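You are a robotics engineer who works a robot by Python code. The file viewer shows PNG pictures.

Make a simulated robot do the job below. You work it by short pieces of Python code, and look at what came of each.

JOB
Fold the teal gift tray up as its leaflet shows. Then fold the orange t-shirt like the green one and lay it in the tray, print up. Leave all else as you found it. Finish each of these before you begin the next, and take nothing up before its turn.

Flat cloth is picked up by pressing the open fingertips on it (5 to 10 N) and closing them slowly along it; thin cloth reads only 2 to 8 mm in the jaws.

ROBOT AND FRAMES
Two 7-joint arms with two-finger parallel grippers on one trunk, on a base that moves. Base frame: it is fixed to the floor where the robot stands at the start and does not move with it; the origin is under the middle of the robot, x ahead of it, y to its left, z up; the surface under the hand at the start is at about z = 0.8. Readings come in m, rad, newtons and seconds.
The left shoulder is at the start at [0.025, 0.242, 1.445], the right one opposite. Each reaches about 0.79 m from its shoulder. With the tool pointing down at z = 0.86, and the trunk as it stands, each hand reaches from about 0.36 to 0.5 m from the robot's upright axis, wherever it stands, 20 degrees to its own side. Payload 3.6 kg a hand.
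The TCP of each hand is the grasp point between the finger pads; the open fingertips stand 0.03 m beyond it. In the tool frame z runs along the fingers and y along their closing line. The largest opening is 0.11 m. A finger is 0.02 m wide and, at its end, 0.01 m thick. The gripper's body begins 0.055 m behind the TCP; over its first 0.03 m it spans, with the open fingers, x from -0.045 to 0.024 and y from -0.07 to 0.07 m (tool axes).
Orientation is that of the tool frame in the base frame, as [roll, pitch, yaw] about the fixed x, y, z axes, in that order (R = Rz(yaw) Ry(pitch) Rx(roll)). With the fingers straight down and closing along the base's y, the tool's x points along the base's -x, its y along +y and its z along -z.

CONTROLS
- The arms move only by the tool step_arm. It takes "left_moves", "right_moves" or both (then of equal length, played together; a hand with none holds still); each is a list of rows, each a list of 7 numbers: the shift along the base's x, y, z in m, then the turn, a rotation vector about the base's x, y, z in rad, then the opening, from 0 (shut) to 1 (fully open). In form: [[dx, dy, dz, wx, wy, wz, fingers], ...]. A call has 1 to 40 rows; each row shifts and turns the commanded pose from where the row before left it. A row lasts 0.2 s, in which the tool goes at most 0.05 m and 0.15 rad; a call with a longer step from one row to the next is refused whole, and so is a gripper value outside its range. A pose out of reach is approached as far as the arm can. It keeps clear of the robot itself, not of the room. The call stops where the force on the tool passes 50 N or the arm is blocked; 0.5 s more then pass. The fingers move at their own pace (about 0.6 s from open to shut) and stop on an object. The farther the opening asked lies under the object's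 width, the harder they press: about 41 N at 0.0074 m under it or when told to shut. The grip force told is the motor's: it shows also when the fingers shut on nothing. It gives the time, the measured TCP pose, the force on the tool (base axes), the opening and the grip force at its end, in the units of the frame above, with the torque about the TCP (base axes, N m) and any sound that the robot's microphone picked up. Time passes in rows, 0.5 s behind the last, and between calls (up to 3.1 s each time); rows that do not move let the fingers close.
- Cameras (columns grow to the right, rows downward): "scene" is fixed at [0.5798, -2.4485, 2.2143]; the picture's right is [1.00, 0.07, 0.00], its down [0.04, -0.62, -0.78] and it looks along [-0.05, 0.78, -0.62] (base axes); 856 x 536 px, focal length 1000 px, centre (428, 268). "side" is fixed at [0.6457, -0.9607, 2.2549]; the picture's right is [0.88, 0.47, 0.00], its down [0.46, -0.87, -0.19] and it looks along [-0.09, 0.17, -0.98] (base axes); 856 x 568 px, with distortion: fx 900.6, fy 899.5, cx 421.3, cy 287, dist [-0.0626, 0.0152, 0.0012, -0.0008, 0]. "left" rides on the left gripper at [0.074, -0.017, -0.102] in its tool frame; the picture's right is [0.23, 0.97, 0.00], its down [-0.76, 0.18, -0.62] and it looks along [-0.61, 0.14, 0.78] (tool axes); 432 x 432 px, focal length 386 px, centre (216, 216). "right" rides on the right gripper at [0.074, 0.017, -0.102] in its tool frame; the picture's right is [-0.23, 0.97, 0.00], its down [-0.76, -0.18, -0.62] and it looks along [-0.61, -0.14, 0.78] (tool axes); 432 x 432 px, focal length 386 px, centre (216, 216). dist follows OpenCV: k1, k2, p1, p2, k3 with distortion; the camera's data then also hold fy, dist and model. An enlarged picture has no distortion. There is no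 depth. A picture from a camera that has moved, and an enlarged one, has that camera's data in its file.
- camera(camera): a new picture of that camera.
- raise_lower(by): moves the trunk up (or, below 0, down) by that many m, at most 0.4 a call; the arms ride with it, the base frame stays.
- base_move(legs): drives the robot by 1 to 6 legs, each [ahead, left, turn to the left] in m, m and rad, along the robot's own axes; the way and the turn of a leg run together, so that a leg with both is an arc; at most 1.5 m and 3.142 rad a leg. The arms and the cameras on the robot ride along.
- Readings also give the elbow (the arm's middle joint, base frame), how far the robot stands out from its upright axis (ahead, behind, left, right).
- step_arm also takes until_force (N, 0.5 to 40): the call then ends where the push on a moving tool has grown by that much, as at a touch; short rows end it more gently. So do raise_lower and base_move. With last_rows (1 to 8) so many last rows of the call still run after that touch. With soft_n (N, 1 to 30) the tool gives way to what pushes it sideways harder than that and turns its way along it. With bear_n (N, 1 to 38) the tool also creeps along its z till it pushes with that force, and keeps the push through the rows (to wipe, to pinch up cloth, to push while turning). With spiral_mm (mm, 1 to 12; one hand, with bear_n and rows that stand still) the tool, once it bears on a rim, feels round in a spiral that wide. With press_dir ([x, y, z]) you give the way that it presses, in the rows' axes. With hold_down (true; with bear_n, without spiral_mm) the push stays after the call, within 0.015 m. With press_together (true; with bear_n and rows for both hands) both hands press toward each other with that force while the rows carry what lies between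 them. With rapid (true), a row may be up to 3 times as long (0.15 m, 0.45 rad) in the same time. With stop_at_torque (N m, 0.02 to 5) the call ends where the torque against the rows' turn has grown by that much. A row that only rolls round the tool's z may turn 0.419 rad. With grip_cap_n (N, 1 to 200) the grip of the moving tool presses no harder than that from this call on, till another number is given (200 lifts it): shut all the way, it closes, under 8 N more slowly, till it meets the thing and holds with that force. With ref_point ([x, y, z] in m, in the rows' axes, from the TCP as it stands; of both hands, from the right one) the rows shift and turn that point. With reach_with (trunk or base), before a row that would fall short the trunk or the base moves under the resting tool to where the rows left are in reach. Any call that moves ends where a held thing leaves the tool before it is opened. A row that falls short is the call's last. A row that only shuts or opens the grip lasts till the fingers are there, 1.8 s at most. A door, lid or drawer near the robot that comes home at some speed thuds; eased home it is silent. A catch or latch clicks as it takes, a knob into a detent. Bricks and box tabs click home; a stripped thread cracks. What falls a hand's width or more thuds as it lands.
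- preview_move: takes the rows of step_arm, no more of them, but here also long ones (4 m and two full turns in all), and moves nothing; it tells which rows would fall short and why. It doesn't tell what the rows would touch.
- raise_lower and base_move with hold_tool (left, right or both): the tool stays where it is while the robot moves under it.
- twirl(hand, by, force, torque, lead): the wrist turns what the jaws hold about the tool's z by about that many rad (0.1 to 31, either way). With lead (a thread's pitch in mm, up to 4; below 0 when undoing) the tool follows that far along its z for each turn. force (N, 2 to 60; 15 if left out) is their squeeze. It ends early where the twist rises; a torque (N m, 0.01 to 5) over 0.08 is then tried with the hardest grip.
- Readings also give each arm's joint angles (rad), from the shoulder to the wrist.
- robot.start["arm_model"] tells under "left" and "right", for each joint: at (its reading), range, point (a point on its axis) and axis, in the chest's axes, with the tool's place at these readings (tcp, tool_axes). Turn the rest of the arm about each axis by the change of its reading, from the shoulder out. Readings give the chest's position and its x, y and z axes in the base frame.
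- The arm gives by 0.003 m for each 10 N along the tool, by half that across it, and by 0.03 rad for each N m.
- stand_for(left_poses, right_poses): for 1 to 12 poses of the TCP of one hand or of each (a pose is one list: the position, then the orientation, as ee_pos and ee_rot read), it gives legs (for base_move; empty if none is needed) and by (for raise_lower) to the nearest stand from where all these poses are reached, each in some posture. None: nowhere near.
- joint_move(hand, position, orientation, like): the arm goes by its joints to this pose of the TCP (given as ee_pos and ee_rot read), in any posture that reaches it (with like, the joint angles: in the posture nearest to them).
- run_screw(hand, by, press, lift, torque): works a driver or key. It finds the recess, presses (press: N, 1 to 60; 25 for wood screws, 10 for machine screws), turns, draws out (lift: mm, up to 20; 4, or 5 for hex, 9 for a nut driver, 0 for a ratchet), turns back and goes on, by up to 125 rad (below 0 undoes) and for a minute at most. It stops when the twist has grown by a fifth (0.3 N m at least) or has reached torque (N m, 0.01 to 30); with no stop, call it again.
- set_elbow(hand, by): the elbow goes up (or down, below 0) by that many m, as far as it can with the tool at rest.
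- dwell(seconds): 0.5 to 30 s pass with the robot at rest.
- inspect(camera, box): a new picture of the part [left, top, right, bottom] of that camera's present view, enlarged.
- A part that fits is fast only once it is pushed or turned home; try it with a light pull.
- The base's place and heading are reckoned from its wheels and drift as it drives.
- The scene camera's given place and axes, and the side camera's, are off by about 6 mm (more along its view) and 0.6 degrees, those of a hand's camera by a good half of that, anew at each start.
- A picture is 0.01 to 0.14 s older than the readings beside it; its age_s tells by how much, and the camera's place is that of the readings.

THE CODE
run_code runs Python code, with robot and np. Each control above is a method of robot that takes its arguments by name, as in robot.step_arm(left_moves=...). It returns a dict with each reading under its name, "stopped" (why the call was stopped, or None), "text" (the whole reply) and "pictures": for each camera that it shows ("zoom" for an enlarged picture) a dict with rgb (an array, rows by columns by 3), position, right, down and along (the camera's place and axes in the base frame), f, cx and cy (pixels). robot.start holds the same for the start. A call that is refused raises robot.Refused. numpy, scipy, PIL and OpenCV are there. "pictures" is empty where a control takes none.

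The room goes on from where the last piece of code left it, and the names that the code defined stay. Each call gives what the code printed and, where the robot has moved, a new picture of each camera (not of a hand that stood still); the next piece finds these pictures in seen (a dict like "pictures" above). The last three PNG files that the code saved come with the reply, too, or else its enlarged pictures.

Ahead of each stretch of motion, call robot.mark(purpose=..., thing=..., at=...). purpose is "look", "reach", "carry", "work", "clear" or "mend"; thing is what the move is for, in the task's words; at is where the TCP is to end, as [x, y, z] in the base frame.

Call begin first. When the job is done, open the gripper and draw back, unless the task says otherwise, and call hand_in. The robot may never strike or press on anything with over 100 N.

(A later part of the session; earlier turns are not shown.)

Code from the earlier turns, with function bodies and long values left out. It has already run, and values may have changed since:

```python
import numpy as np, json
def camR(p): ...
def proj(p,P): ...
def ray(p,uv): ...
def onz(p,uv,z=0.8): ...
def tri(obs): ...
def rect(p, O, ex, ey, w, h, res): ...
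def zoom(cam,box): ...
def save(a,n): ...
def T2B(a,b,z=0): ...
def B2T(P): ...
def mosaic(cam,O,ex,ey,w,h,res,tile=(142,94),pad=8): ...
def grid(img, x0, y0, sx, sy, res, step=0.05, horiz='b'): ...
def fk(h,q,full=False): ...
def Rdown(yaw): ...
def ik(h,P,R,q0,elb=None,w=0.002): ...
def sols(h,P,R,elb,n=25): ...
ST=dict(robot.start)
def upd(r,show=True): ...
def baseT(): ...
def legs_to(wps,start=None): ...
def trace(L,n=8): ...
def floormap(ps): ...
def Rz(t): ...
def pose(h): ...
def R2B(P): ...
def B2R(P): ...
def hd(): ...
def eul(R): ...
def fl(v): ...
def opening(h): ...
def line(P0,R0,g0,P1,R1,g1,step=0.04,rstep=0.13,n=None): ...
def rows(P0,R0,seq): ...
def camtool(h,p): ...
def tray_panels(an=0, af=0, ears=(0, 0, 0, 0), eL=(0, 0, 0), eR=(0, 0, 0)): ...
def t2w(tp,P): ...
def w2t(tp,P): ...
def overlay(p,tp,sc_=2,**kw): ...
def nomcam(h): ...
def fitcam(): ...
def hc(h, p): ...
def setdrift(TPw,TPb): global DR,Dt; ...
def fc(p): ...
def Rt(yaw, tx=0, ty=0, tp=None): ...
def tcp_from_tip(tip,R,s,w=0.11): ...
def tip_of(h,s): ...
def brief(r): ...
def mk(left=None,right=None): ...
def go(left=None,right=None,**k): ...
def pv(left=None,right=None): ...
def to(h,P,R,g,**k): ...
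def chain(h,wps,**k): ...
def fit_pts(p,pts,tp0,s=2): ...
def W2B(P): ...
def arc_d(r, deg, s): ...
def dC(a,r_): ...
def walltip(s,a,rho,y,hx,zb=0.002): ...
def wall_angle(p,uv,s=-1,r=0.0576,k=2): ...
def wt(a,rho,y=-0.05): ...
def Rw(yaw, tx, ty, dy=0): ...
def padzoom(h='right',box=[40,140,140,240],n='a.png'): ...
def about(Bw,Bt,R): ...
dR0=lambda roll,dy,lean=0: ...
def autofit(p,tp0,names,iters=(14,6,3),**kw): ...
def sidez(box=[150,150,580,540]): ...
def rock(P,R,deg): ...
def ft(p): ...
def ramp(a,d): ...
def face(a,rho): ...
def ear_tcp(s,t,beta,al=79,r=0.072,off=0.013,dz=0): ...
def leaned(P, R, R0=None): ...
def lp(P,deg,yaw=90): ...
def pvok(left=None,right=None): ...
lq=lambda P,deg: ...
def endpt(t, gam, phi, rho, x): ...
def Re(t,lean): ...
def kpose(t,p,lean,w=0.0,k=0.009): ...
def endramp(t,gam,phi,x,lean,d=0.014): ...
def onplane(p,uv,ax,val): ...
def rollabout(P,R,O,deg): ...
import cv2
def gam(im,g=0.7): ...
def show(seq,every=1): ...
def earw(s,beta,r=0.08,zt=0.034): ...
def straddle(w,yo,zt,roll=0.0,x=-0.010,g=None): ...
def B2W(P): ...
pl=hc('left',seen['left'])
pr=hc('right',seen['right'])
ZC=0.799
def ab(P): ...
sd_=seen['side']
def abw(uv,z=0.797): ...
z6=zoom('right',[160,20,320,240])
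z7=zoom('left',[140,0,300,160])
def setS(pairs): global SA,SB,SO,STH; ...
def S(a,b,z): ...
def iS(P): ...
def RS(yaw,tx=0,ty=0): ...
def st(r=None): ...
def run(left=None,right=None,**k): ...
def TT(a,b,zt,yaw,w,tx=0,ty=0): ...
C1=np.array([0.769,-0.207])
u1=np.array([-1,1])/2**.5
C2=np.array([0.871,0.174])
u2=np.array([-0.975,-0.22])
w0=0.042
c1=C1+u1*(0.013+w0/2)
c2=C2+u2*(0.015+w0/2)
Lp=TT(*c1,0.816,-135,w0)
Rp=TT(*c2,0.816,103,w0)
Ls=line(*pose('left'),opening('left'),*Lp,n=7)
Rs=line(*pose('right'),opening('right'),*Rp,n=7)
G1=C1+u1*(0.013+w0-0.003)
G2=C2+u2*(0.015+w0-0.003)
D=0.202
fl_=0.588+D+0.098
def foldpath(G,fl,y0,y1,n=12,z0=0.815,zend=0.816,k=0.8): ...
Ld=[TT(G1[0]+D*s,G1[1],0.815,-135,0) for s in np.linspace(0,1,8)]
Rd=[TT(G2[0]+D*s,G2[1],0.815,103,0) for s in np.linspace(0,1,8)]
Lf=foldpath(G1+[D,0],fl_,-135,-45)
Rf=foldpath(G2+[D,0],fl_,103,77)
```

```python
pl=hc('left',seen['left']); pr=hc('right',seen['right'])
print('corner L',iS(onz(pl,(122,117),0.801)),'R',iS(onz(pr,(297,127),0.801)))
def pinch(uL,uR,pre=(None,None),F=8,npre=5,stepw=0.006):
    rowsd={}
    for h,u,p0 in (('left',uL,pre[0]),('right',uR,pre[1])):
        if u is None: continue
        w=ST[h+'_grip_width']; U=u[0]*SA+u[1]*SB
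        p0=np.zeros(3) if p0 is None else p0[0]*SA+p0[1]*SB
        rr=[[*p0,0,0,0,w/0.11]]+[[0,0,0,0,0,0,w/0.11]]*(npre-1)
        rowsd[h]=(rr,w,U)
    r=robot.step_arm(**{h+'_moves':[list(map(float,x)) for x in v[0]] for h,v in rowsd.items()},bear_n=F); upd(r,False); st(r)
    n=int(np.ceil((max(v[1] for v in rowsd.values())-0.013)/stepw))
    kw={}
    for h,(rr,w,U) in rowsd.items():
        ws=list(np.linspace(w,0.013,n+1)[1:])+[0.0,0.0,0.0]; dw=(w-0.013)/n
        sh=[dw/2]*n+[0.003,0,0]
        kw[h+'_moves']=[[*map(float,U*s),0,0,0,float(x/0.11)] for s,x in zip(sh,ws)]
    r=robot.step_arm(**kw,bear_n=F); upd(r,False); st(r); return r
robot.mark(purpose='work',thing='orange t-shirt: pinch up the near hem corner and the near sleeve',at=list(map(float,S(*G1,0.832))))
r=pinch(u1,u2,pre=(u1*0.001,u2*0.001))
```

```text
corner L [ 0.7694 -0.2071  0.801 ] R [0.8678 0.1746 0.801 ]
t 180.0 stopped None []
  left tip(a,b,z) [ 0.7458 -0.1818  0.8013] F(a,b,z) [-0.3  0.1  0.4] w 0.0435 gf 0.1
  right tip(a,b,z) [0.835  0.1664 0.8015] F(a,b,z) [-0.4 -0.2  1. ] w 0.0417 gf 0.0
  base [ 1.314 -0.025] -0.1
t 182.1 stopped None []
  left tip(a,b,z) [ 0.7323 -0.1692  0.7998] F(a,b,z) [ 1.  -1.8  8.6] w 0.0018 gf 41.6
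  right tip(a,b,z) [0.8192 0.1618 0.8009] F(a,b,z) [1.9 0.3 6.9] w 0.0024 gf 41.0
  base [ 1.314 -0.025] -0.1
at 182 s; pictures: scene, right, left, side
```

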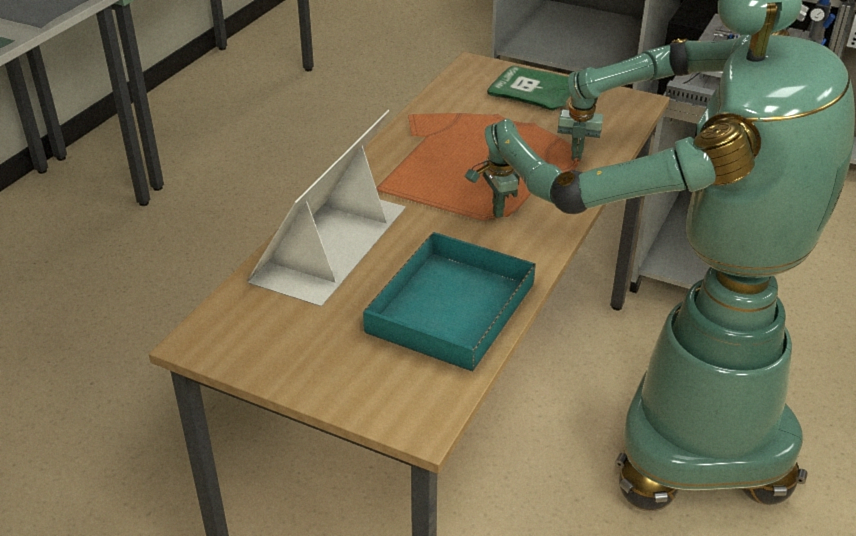

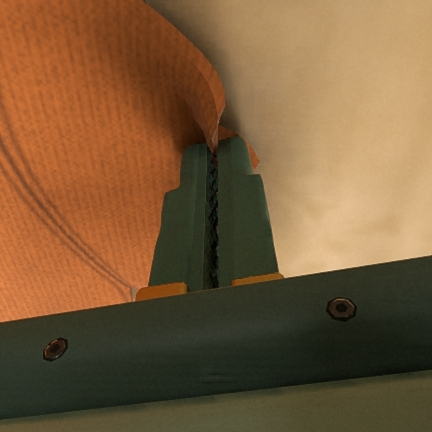

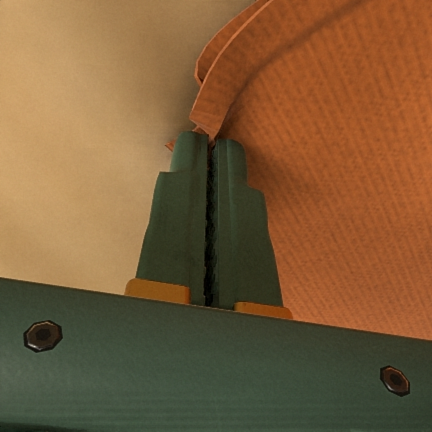

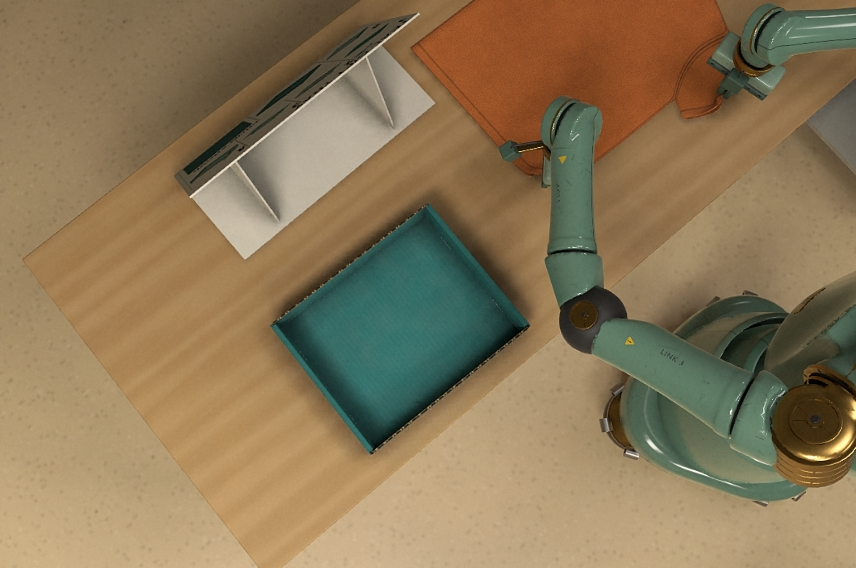

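```python
za=zoom('left',[130,10,290,170]); zb=zoom('right',[130,20,290,180])
save(np.hstack([gam(za['rgb'],0.75),gam(zb['rgb'],0.75)]),'a.png')
zc_=zoom('scene',[455,175,545,235]); save(gam(zc_['rgb'],0.8),'b.png')
zd=zoom('side',[650,30,790,130]); save(gam(zd['rgb'],0.8),'c.png')
```

```text
at 182 s; pictures: a.png, b.png, c.png
```

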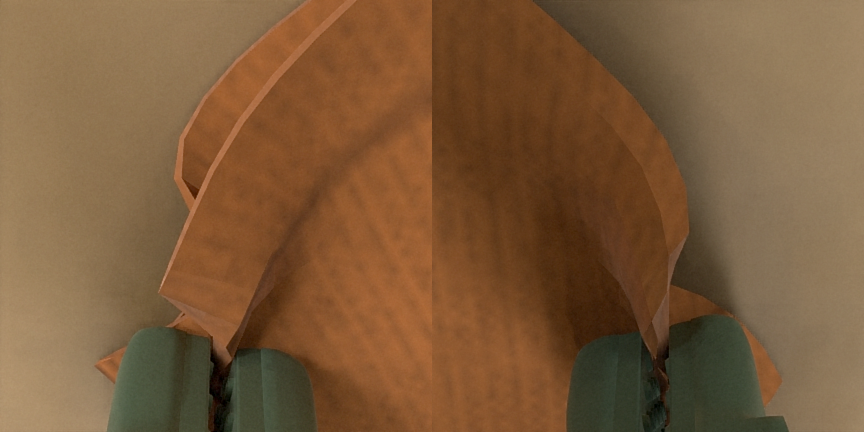

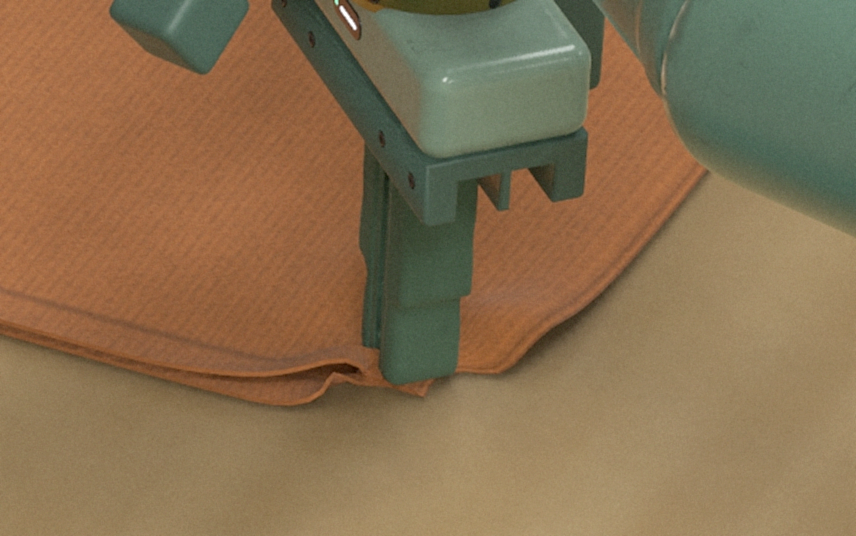

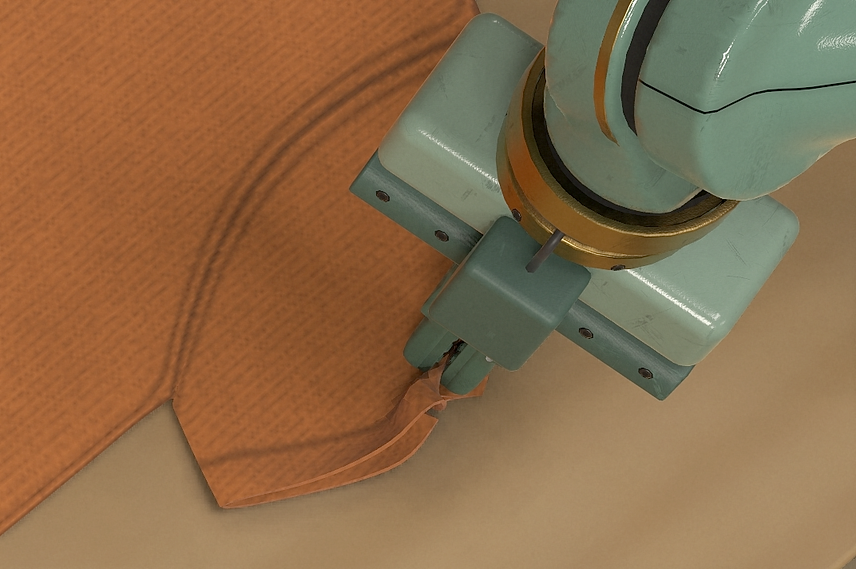

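```python
def tipS(h): P,R=pose(h); return iS(P+0.03*R[:,2])
def ease(n): s=np.arange(1,n+1)/n; return s-np.sin(2*np.pi*s)/(2*np.pi)*0.7
g1=tipS('left'); g2=tipS('right')
e=ease(11); zz=np.minimum(0.812+0.004*np.arange(11),0.820)
Ld=[TT(g1[0]+D*s,g1[1],z,-135,0) for s,z in zip(e,zz)]; Rd=[TT(g2[0]+D*s,g2[1],z,103,0) for s,z in zip(e,zz)]
if pvok(Ld,Rd):
    robot.mark(purpose='carry',thing='orange t-shirt: draw it toward the robot, flat on the table',at=list(map(float,Ld[-1][0])))
    r=run(Ld,Rd)
    z5=zoom('scene',[420,90,660,240]); save(z5['rgb'],'b.png')
```

```text
every row is in reach
t 184.6 stopped None []
  left tip(a,b,z) [ 0.9351 -0.1686  0.8159] F(a,b,z) [-0.6  0.1  0. ] w 0.0018 gf 41.6
  right tip(a,b,z) [1.0199 0.1624 0.8164] F(a,b,z) [-0.2  0.2 -0.2] w 0.0024 gf 41.1
  base [ 1.314 -0.025] -0.1
at 185 s; pictures: scene, right, left, side, b.png
```

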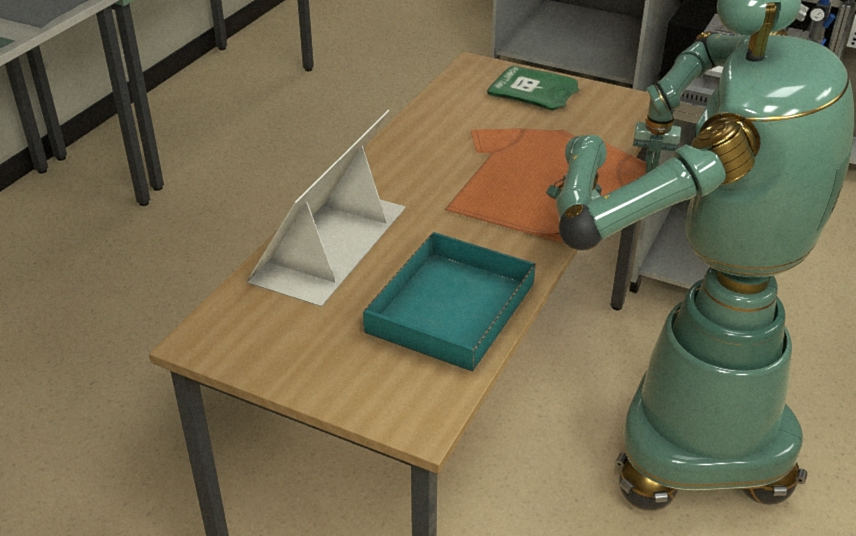

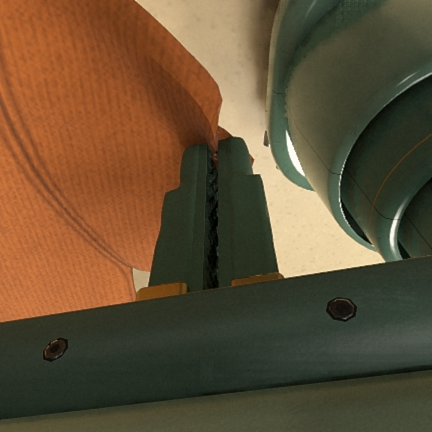

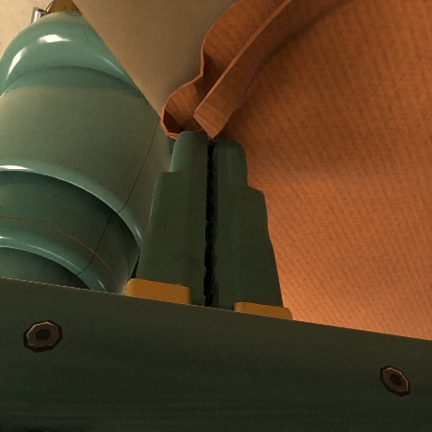

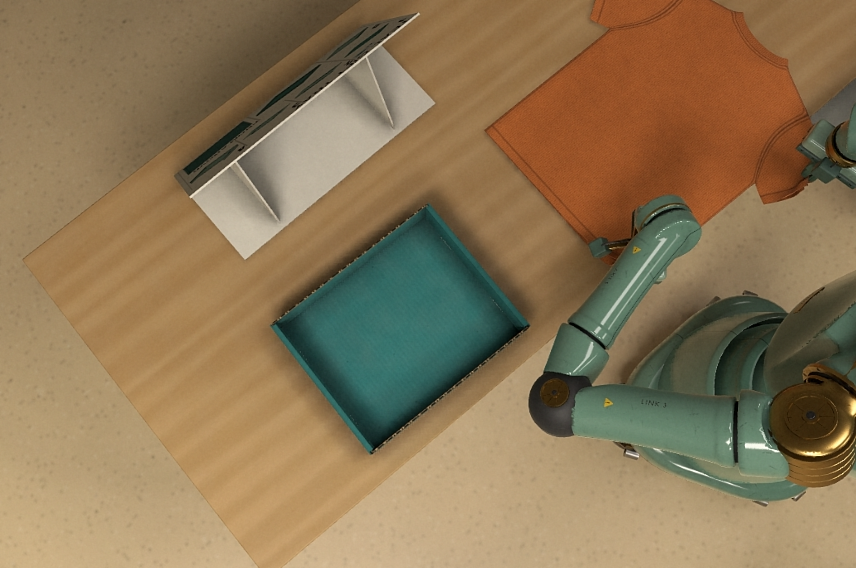

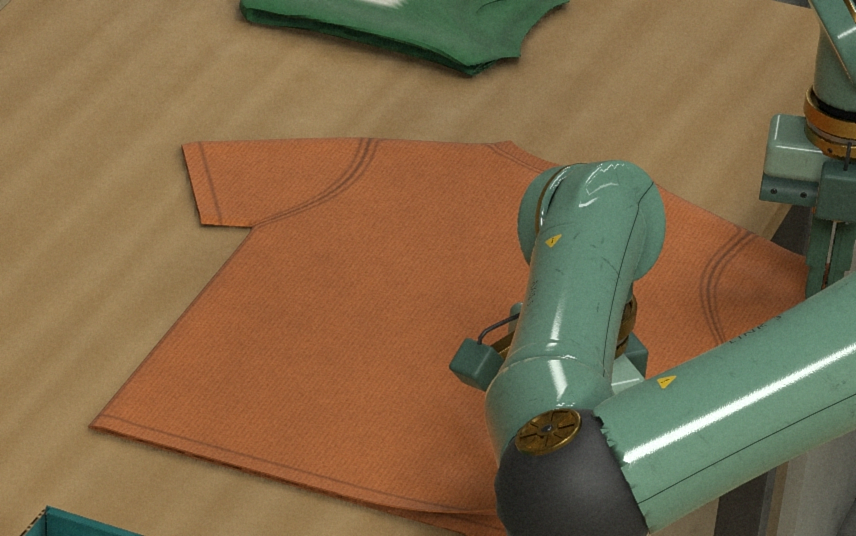

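```python
OFFS=np.array([0.002,-0.006])   # side-camera table coords -> S coords
def sab(uv,z=0.797,p=None): return np.round(B2T(onz(p or seen['side'],uv,z))[:2]+OFFS,4)
def topview(a0,a1,b0,b1,res=0.0007,z=0.797,cam='side',name='a.png',step=0.05):
    # picture: right = +b, down = +a (as the robot sees it)
    O=T2B(a0-OFFS[0],b0-OFFS[1],z); ea=T2B(1,0,z)-T2B(0,0,z); eb=T2B(0,1,z)-T2B(0,0,z)
    im=np.ascontiguousarray(np.asarray(mosaic(cam,O,eb,ea,b1-b0,a1-a0,res)).astype(np.uint8))
    for a in np.arange(np.ceil(a0/step)*step,a1,step):
        y=int((a-a0)/res); cv2.line(im,(0,y),(14,y),(255,255,0),1); cv2.putText(im,'%.2f'%a,(16,y+4),0,0.4,(255,255,0),1)
        for b in np.arange(np.ceil(b0/step)*step,b1,step): cv2.drawMarker(im,(int((b-b0)/res),y),(255,255,255),0,5,1)
    for b in np.arange(np.ceil(b0/step)*step,b1,step):
        x=int((b-b0)/res); cv2.putText(im,'%.2f'%b,(x-16,12),0,0.4,(255,255,0),1)
    save(im,name); return im
print('O',T2B(0,0,0.797))
for n,uv in dict(farhem=(485,130),fararm=(609,28),farlow=(590,19.5),collF=(743,13),collN=(787,60),nearsh=(808,114),neararm=(755,184),nearlow=(763,204)).items(): print(n,sab(uv))
im=topview(0.48,1.08,-0.28,0.34)
```

```text
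O [0.    0.    0.797]
farhem [ 0.606  -0.2082]
fararm [0.6003 0.0852]
farlow [0.5668 0.0701]
collF [0.7302 0.2919]
collN [0.8449 0.2897]
nearsh [0.9407 0.2468]
neararm [0.9727 0.085 ]
nearlow [1.0071 0.0709]
at 185 s; pictures: a.png
```

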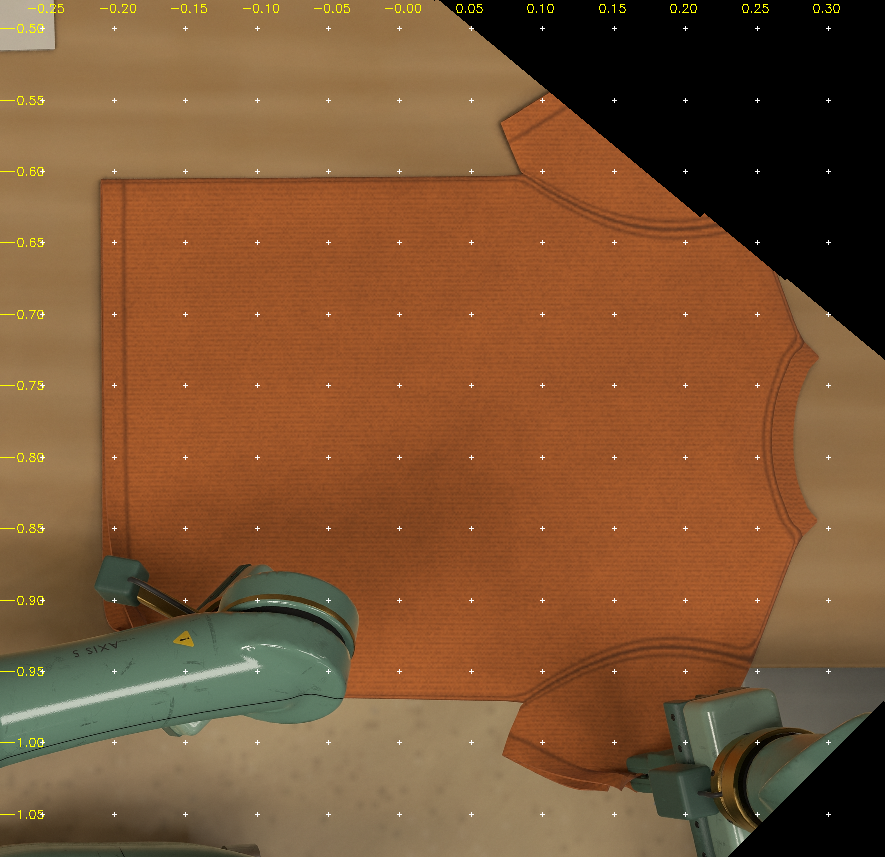

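```python
g1=tipS('left'); g2=tipS('right'); FL1=0.885
def foldpath(G,fl,y0,y1,n=14,z0=0.816,zend=0.814,k=0.8,db=0.0):
    out=[]; r=G[0]-fl
    for s in ease(n):
        th_=np.pi*s
        out.append(TT(fl+r*np.cos(th_),G[1]+db*s,z0+(zend-z0)*s+k*abs(r)*np.sin(th_),y0+(y1-y0)*s,0))
    return out
Lf=foldpath(g1,FL1,-135,-45,n=18,k=0.85); Rf=foldpath(g2,FL1,103,77,n=18,zend=0.816)
if pvok(Lf,Rf):
    robot.mark(purpose='work',thing='orange t-shirt: fold the near side and sleeve onto the back',at=list(map(float,Rf[-1][0])))
    r=run(Lf,Rf)
    z5=zoom('scene',[440,110,640,245]); save(z5['rgb'],'b.png')
    im=topview(0.55,0.98,-0.28,0.34)
```

```text
every row is in reach
t 188.7 stopped None []
  left tip(a,b,z) [ 0.8346 -0.1683  0.814 ] F(a,b,z) [-0.4 -0.1  0.1] w 0.0018 gf 40.9
  right tip(a,b,z) [0.7499 0.1618 0.8158] F(a,b,z) [0.3 0.1 0.4] w 0.0024 gf 40.6
  base [ 1.314 -0.025] -0.1
at 189 s; pictures: scene, right, left, side, b.png, a.png
```

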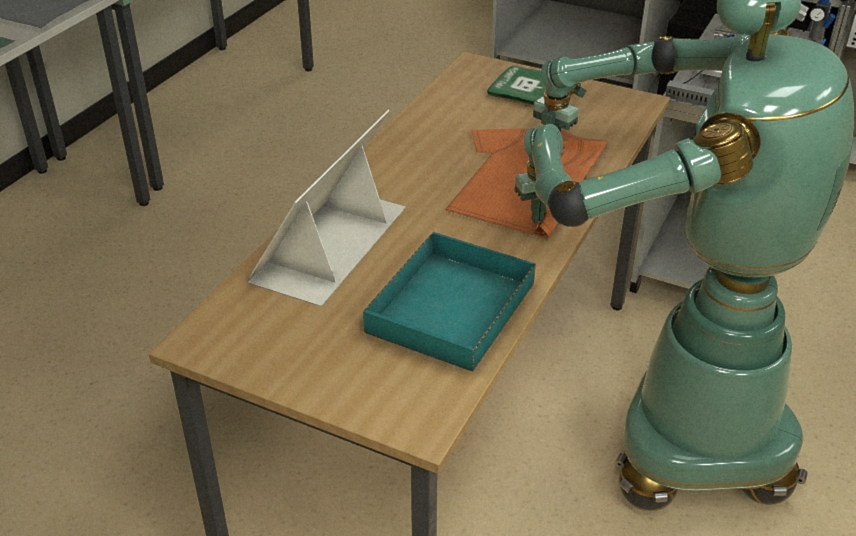

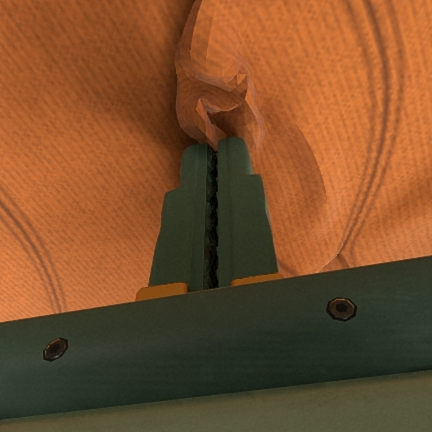

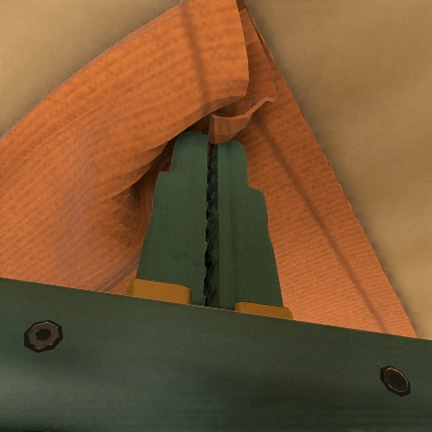

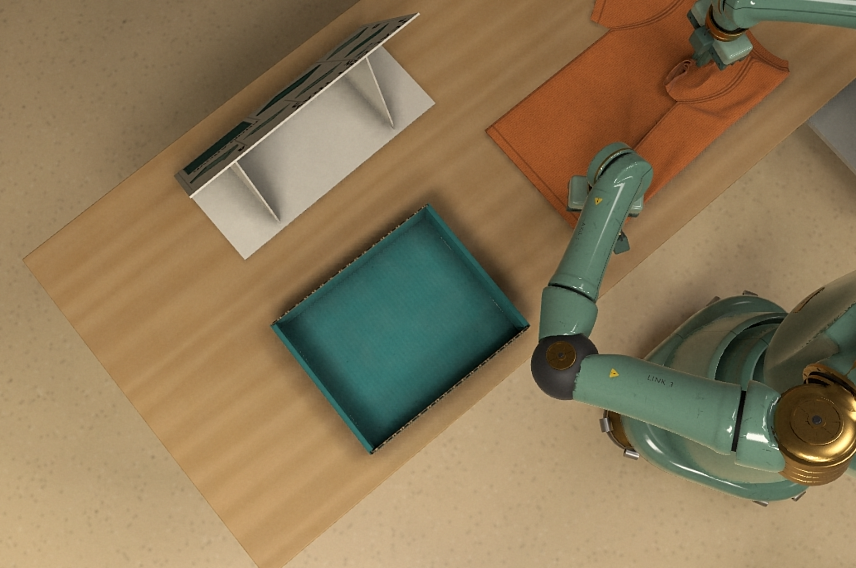

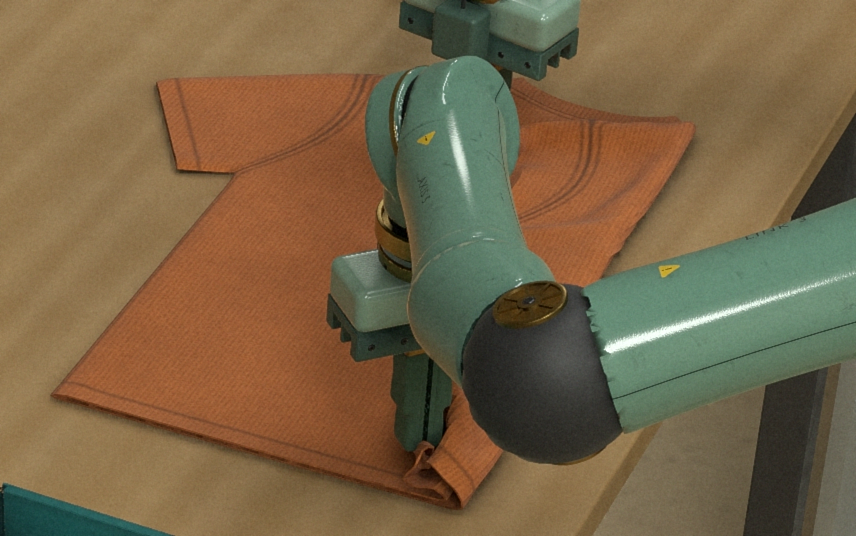

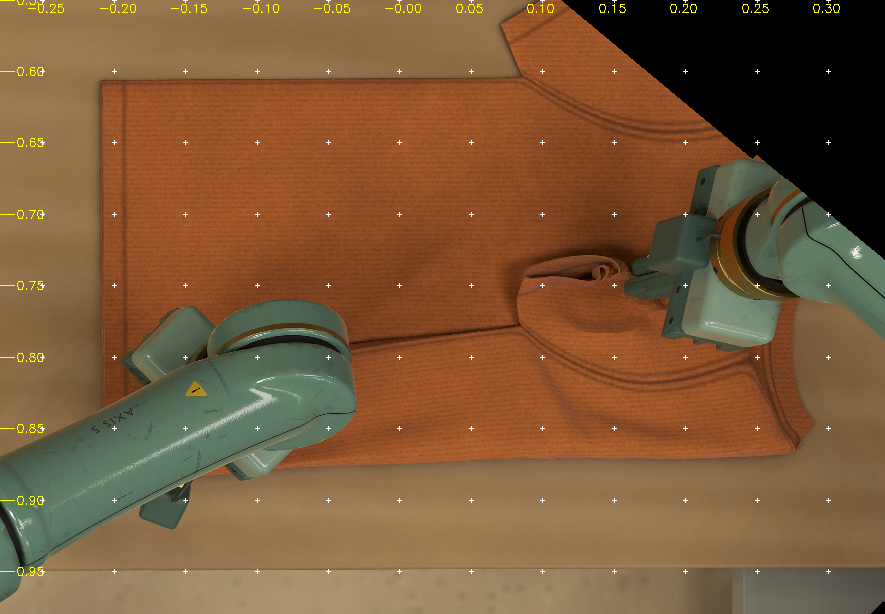

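```python
g2=tipS('right')
pts=[(0.757,0.835),(0.780,0.864),(0.812,0.892),(0.850,0.912),(0.880,0.920),(0.892,0.917),(0.888,0.903),(0.868,0.888),(0.842,0.870),(0.816,0.850),(0.795,0.830),(0.783,0.816)]
Rc=[TT(a,g2[1],z,77,0) for a,z in pts]
if pvok(right=Rc):
    robot.mark(purpose='mend',thing='orange t-shirt: lay the near sleeve down again so the fold runs straight',at=list(map(float,Rc[-1][0])))
    r=run(right=Rc)
    z5=zoom('scene',[440,110,640,245]); save(z5['rgb'],'b.png')
    im=topview(0.55,0.98,-0.28,0.34)
```

```text
every row is in reach
t 191.5 stopped None []
  left tip(a,b,z) [ 0.8338 -0.1682  0.8142] F(a,b,z) [-0.3  0.3  0.1] w 0.0018 gf 40.9
  right tip(a,b,z) [0.7832 0.162  0.8158] F(a,b,z) [ 0.1 -0.2  0.2] w 0.0024 gf 40.7
  base [ 1.314 -0.025] -0.1
at 192 s; pictures: scene, right, side, b.png, a.png
```

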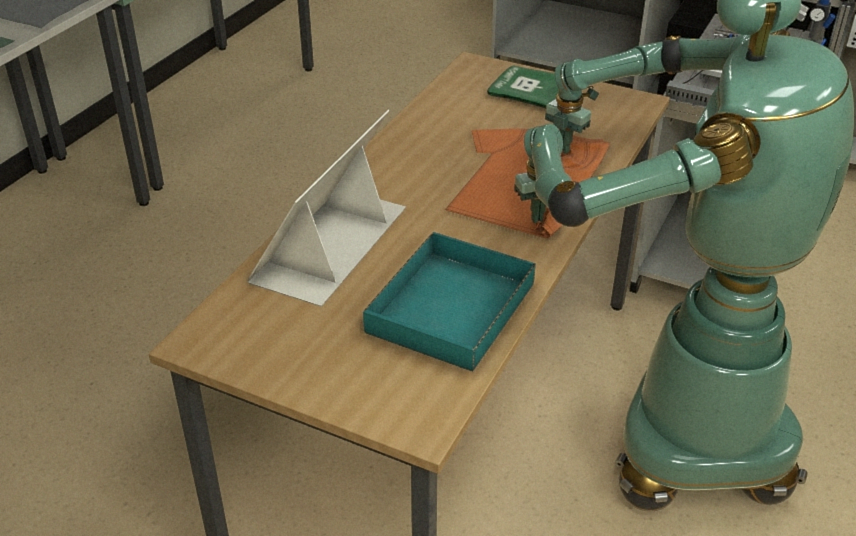

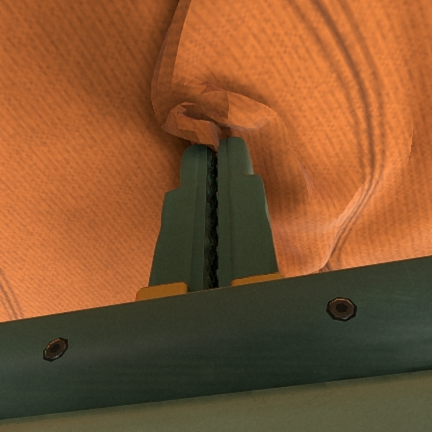

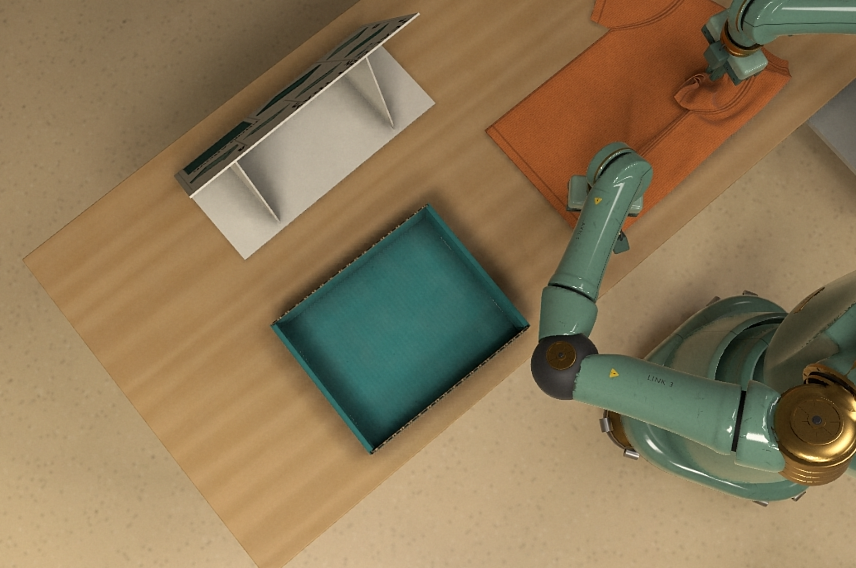

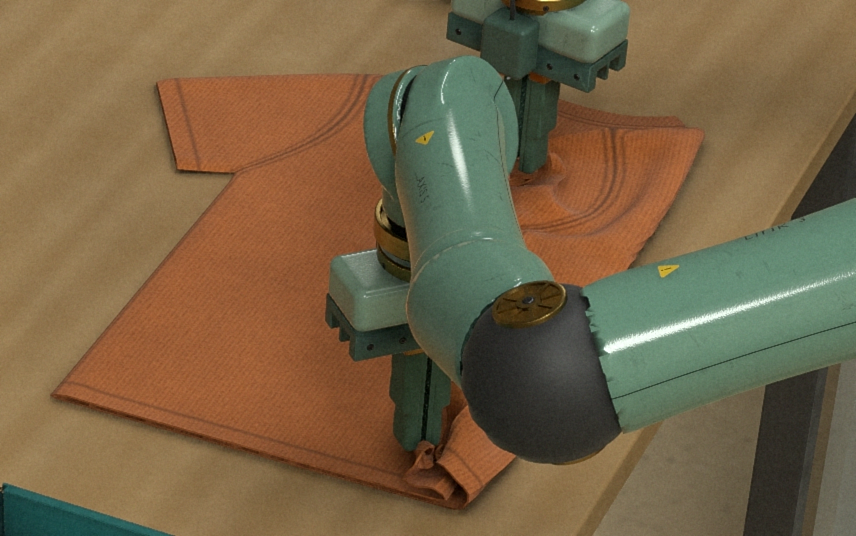

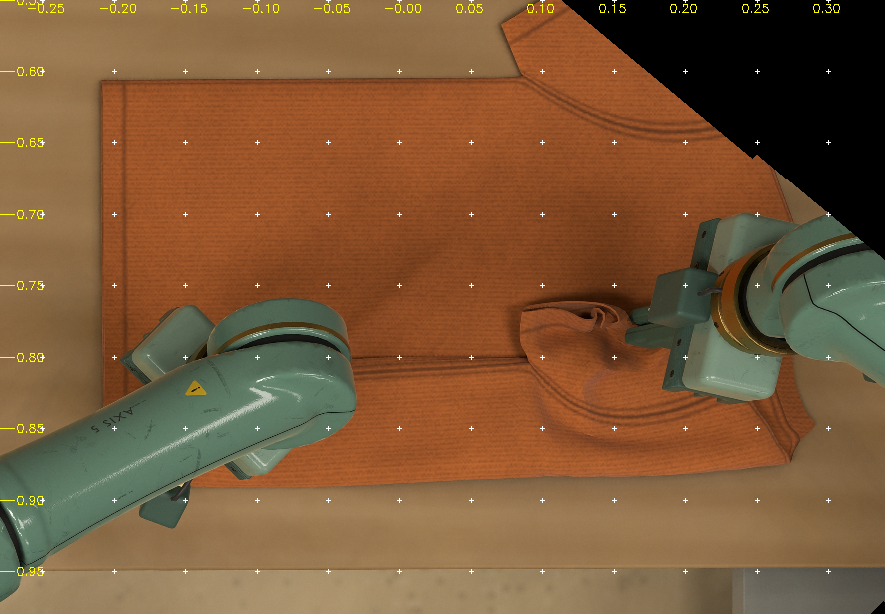

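```python
g1=tipS('left'); g2=tipS('right')
Lr=[TT(g1[0]+da,g1[1]+db,z,-45,w) for da,db,z,w in [(-0.007,-0.002,0.814,0),(-0.013,-0.004,0.813,0),(-0.013,-0.004,0.813,0),(-0.019,-0.010,0.814,0.018),(-0.024,-0.015,0.817,0.034),(-0.032,-0.022,0.828,0.042),(-0.042,-0.028,0.850,0.042),(-0.055,-0.028,0.880,0.042)]]
Rr_=[TT(g2[0]+da,g2[1]+db,z,77,w) for da,db,z,w in [(0,0,0.816,0),(0,0,0.815,0),(0,0,0.815,0),(-0.008,0.002,0.816,0.018),(-0.016,0.004,0.819,0.034),(-0.028,0.006,0.830,0.042),(-0.045,0.008,0.852,0.042),(-0.065,0.008,0.880,0.042)]]
if pvok(Lr,Rr_):
    robot.mark(purpose='clear',thing='orange t-shirt: let go of the folded near side',at=list(map(float,Rr_[-1][0])))
    r=run(Lr,Rr_)
    z5=zoom('scene',[440,110,640,245]); save(z5['rgb'],'b.png')
    im=topview(0.55,0.98,-0.28,0.34)
```

```text
every row is in reach
t 193.9 stopped None []
  left tip(a,b,z) [ 0.7795 -0.1966  0.88  ] F(a,b,z) [-0.3  0.3 -0.1] w 0.042 gf 0.1
  right tip(a,b,z) [0.7179 0.1704 0.8804] F(a,b,z) [0.1 0.2 0.1] w 0.0423 gf 0.2
  base [ 1.314 -0.025] -0.1
at 194 s; pictures: scene, right, left, side, b.png, a.png
```

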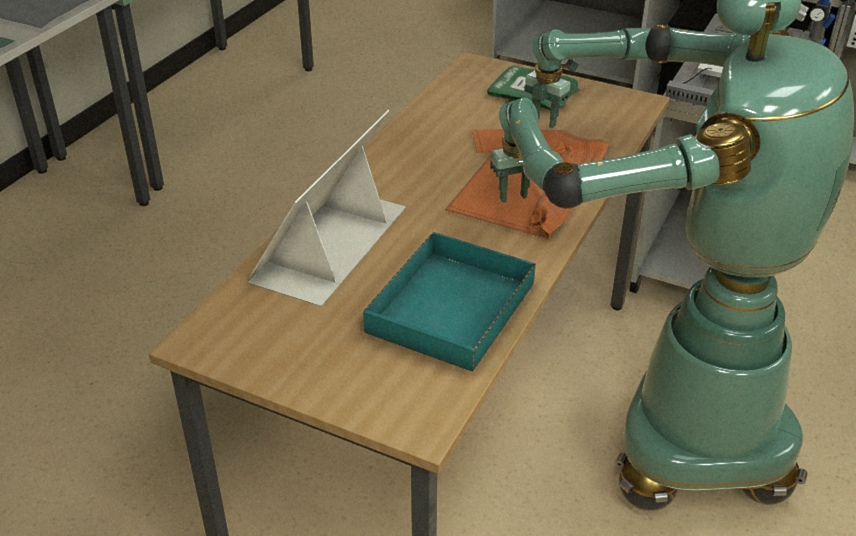

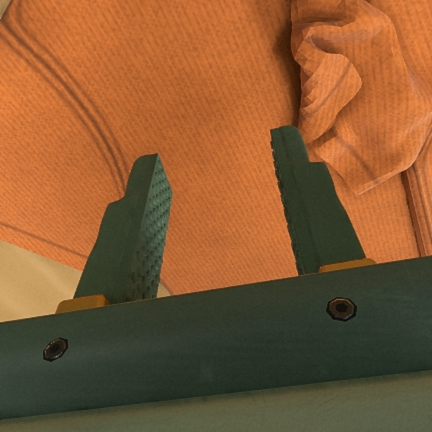

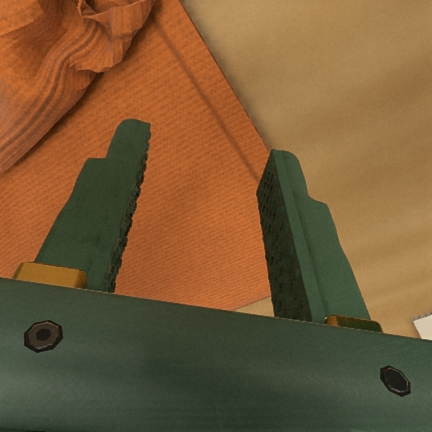

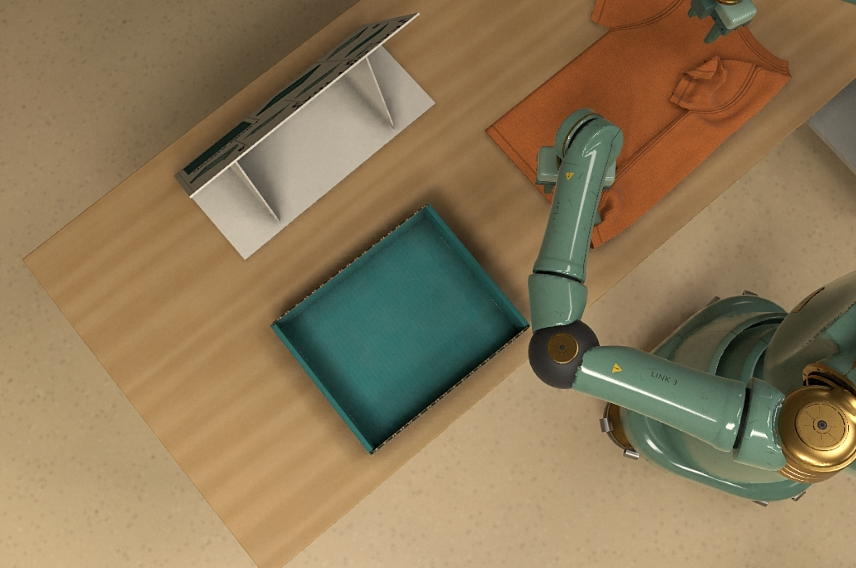

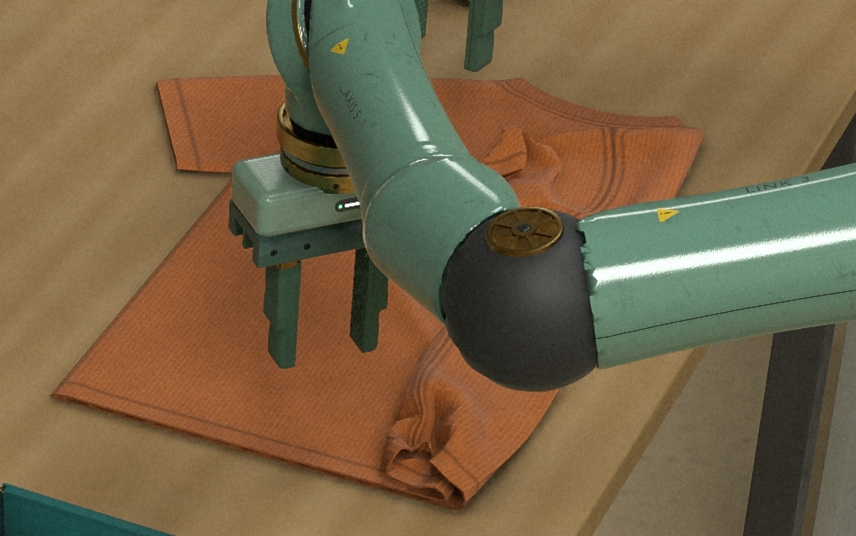

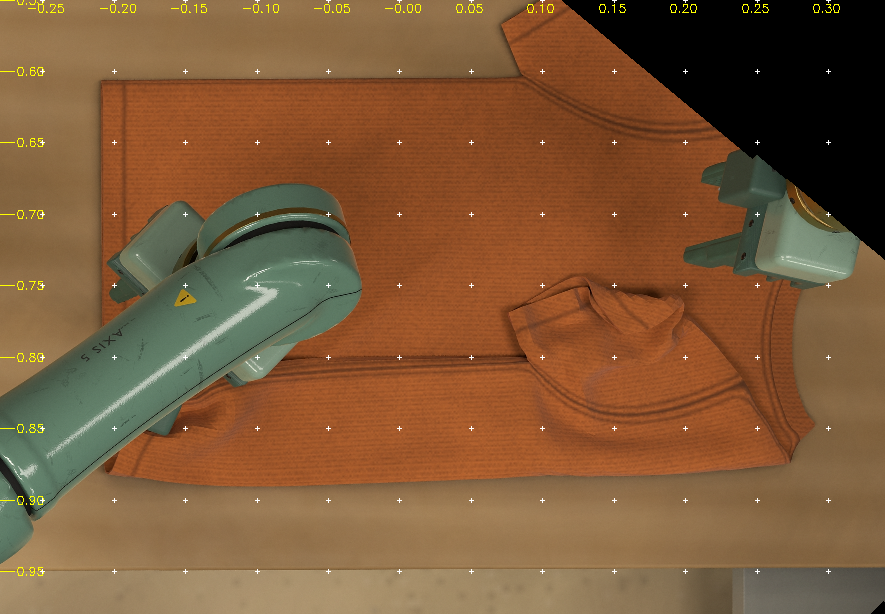

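```python
za=zoom('left',[0,0,200,200]); zb=zoom('right',[232,0,432,200])
save(np.hstack([gam(za['rgb'],0.75),gam(zb['rgb'],0.9)]),'a.png')
zc_=zoom('scene',[510,195,580,243]); save(gam(zc_['rgb'],0.8),'b.png')
zd=zoom('side',[655,40,765,120]); save(gam(zd['rgb'],0.8),'c.png')
```

```text
at 194 s; pictures: a.png, b.png, c.png
```

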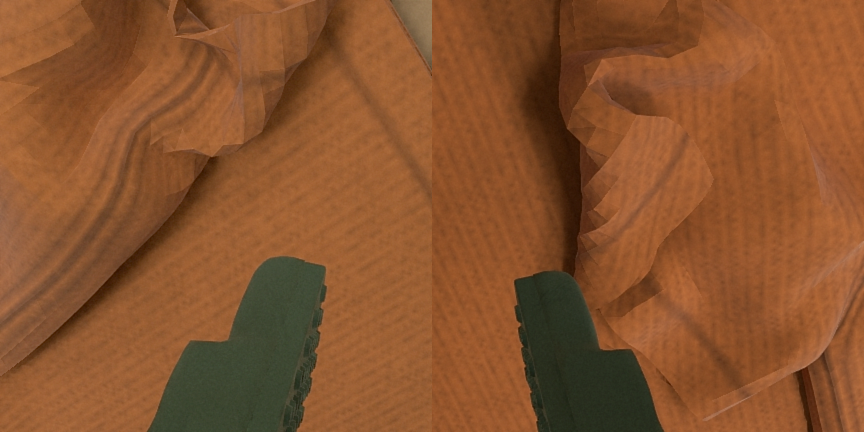

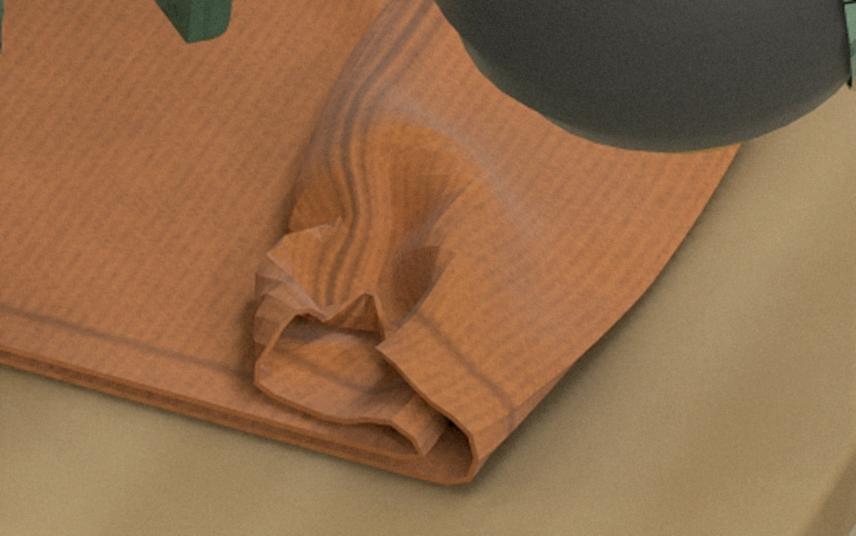

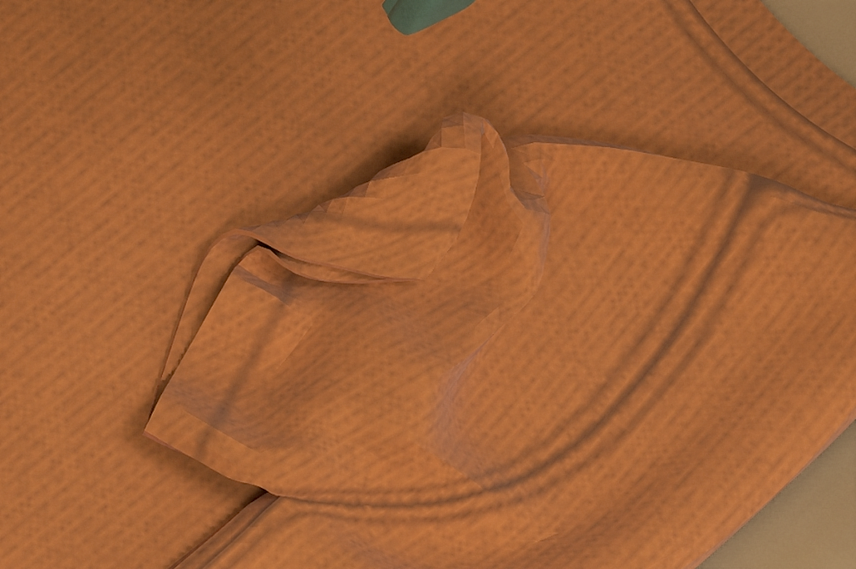

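```python
pr=hc('right',seen['right'])
def tri2(p1,uv1,p2,uv2): return tri([p1,p2],[uv1,uv2]) if False else None
# dog-ear tip in the right camera for a few heights
print([np.round(iS(onz(pr,(361,84),z)),3) for z in (0.81,0.82,0.83)], [sab(((420/856)*120+650,(280/569)*80+40),z) for z in (0.806,0.816,0.826)])
seq=chain('right',[TT(0.790,0.163,0.850,83,0.010),TT(0.812,0.160,0.828,85,0.0),TT(0.813,0.160,0.807,85,0.0)],step=0.03)
if pvok(right=seq):
    robot.mark(purpose='reach',thing='orange t-shirt: the doubled-back corner of the near sleeve',at=list(map(float,seq[-1][0])))
    r=run(right=seq)
```

```text
[array([0.788, 0.143, 0.81 ]), array([0.786, 0.148, 0.82 ]), array([0.784, 0.153, 0.83 ])] [array([0.7846, 0.1506]), array([0.7858, 0.1451]), array([0.7871, 0.1396])]
every row is in reach
t 195.5 stopped None []
  left tip(a,b,z) [ 0.7791 -0.1964  0.88  ] F(a,b,z) [-0.4  0.4  0.1] w 0.042 gf 0.0
  right tip(a,b,z) [0.8135 0.1597 0.8069] F(a,b,z) [0.3 0.  0.3] w 0.0 gf 31.9
  base [ 1.314 -0.025] -0.1
at 196 s; pictures: scene, right, side
```

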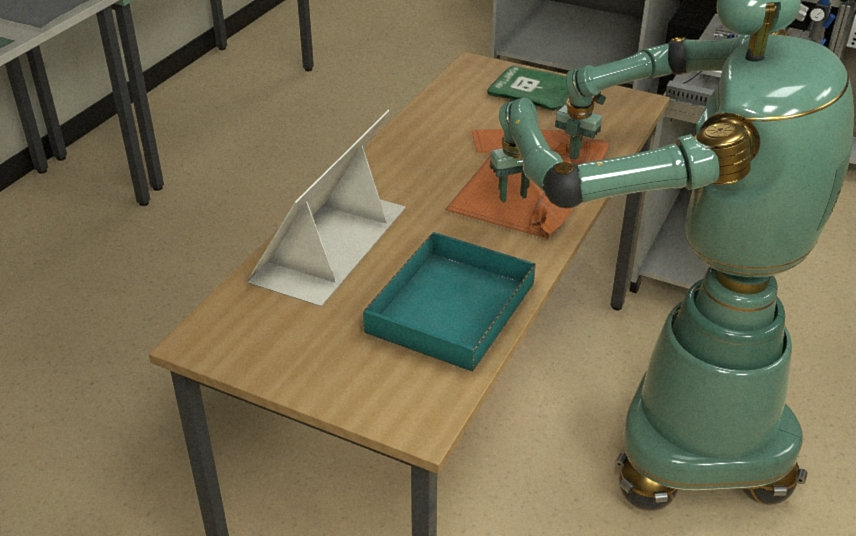

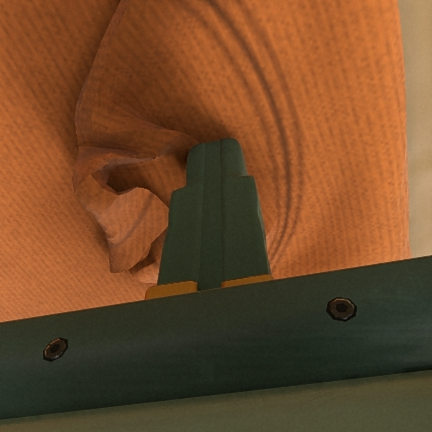

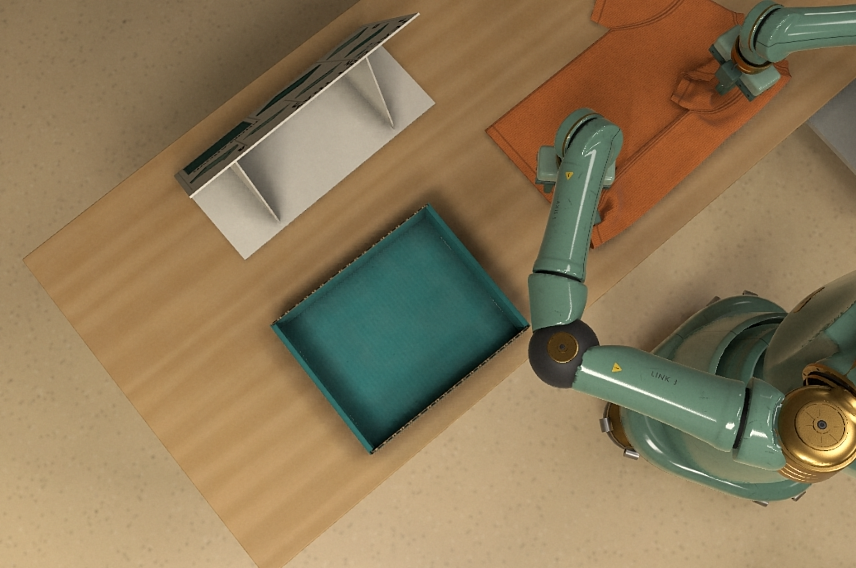

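```python
U=-0.996*SA+0.087*SB; n=9; W=0.104
tilt=np.cross(U,[0,0,1.0]); tilt=tilt/np.linalg.norm(tilt)*np.radians(1.2)   # raises the far finger a little
print(np.cross(tilt,U))
rows_=[[0,0,0,*(tilt/3),0.0]]*3+[[0,0,0,0,0,0,0.0]]
for i in range(n+1):
    sh=U*(W/2/n) if i<n else np.zeros(3)
    rows_.append([*sh,0,0,0,W*i/n/0.11])
rows_=[list(map(float,x)) for x in rows_]
robot.mark(purpose='work',thing='orange t-shirt: smooth the near sleeve out flat',at=list(map(float,pose('right')[0]+U*W/2)))
r=robot.step_arm(right_moves=rows_,bear_n=3); upd(r,False); st(r)
zd=zoom('side',[635,20,775,120]); save(gam(zd['rgb'],0.8),'c.png')
```

```text
[0.     0.     0.0209]
t 198.8 stopped None []
  left tip(a,b,z) [ 0.7792 -0.1964  0.8801] F(a,b,z) [-0.2  0.3 -0.1] w 0.042 gf 0.0
  right tip(a,b,z) [0.7605 0.1647 0.8055] F(a,b,z) [ 0.  -0.1  0.9] w 0.1035 gf 0.2
  base [ 1.314 -0.025] -0.1
at 199 s; pictures: scene, right, side, c.png
```

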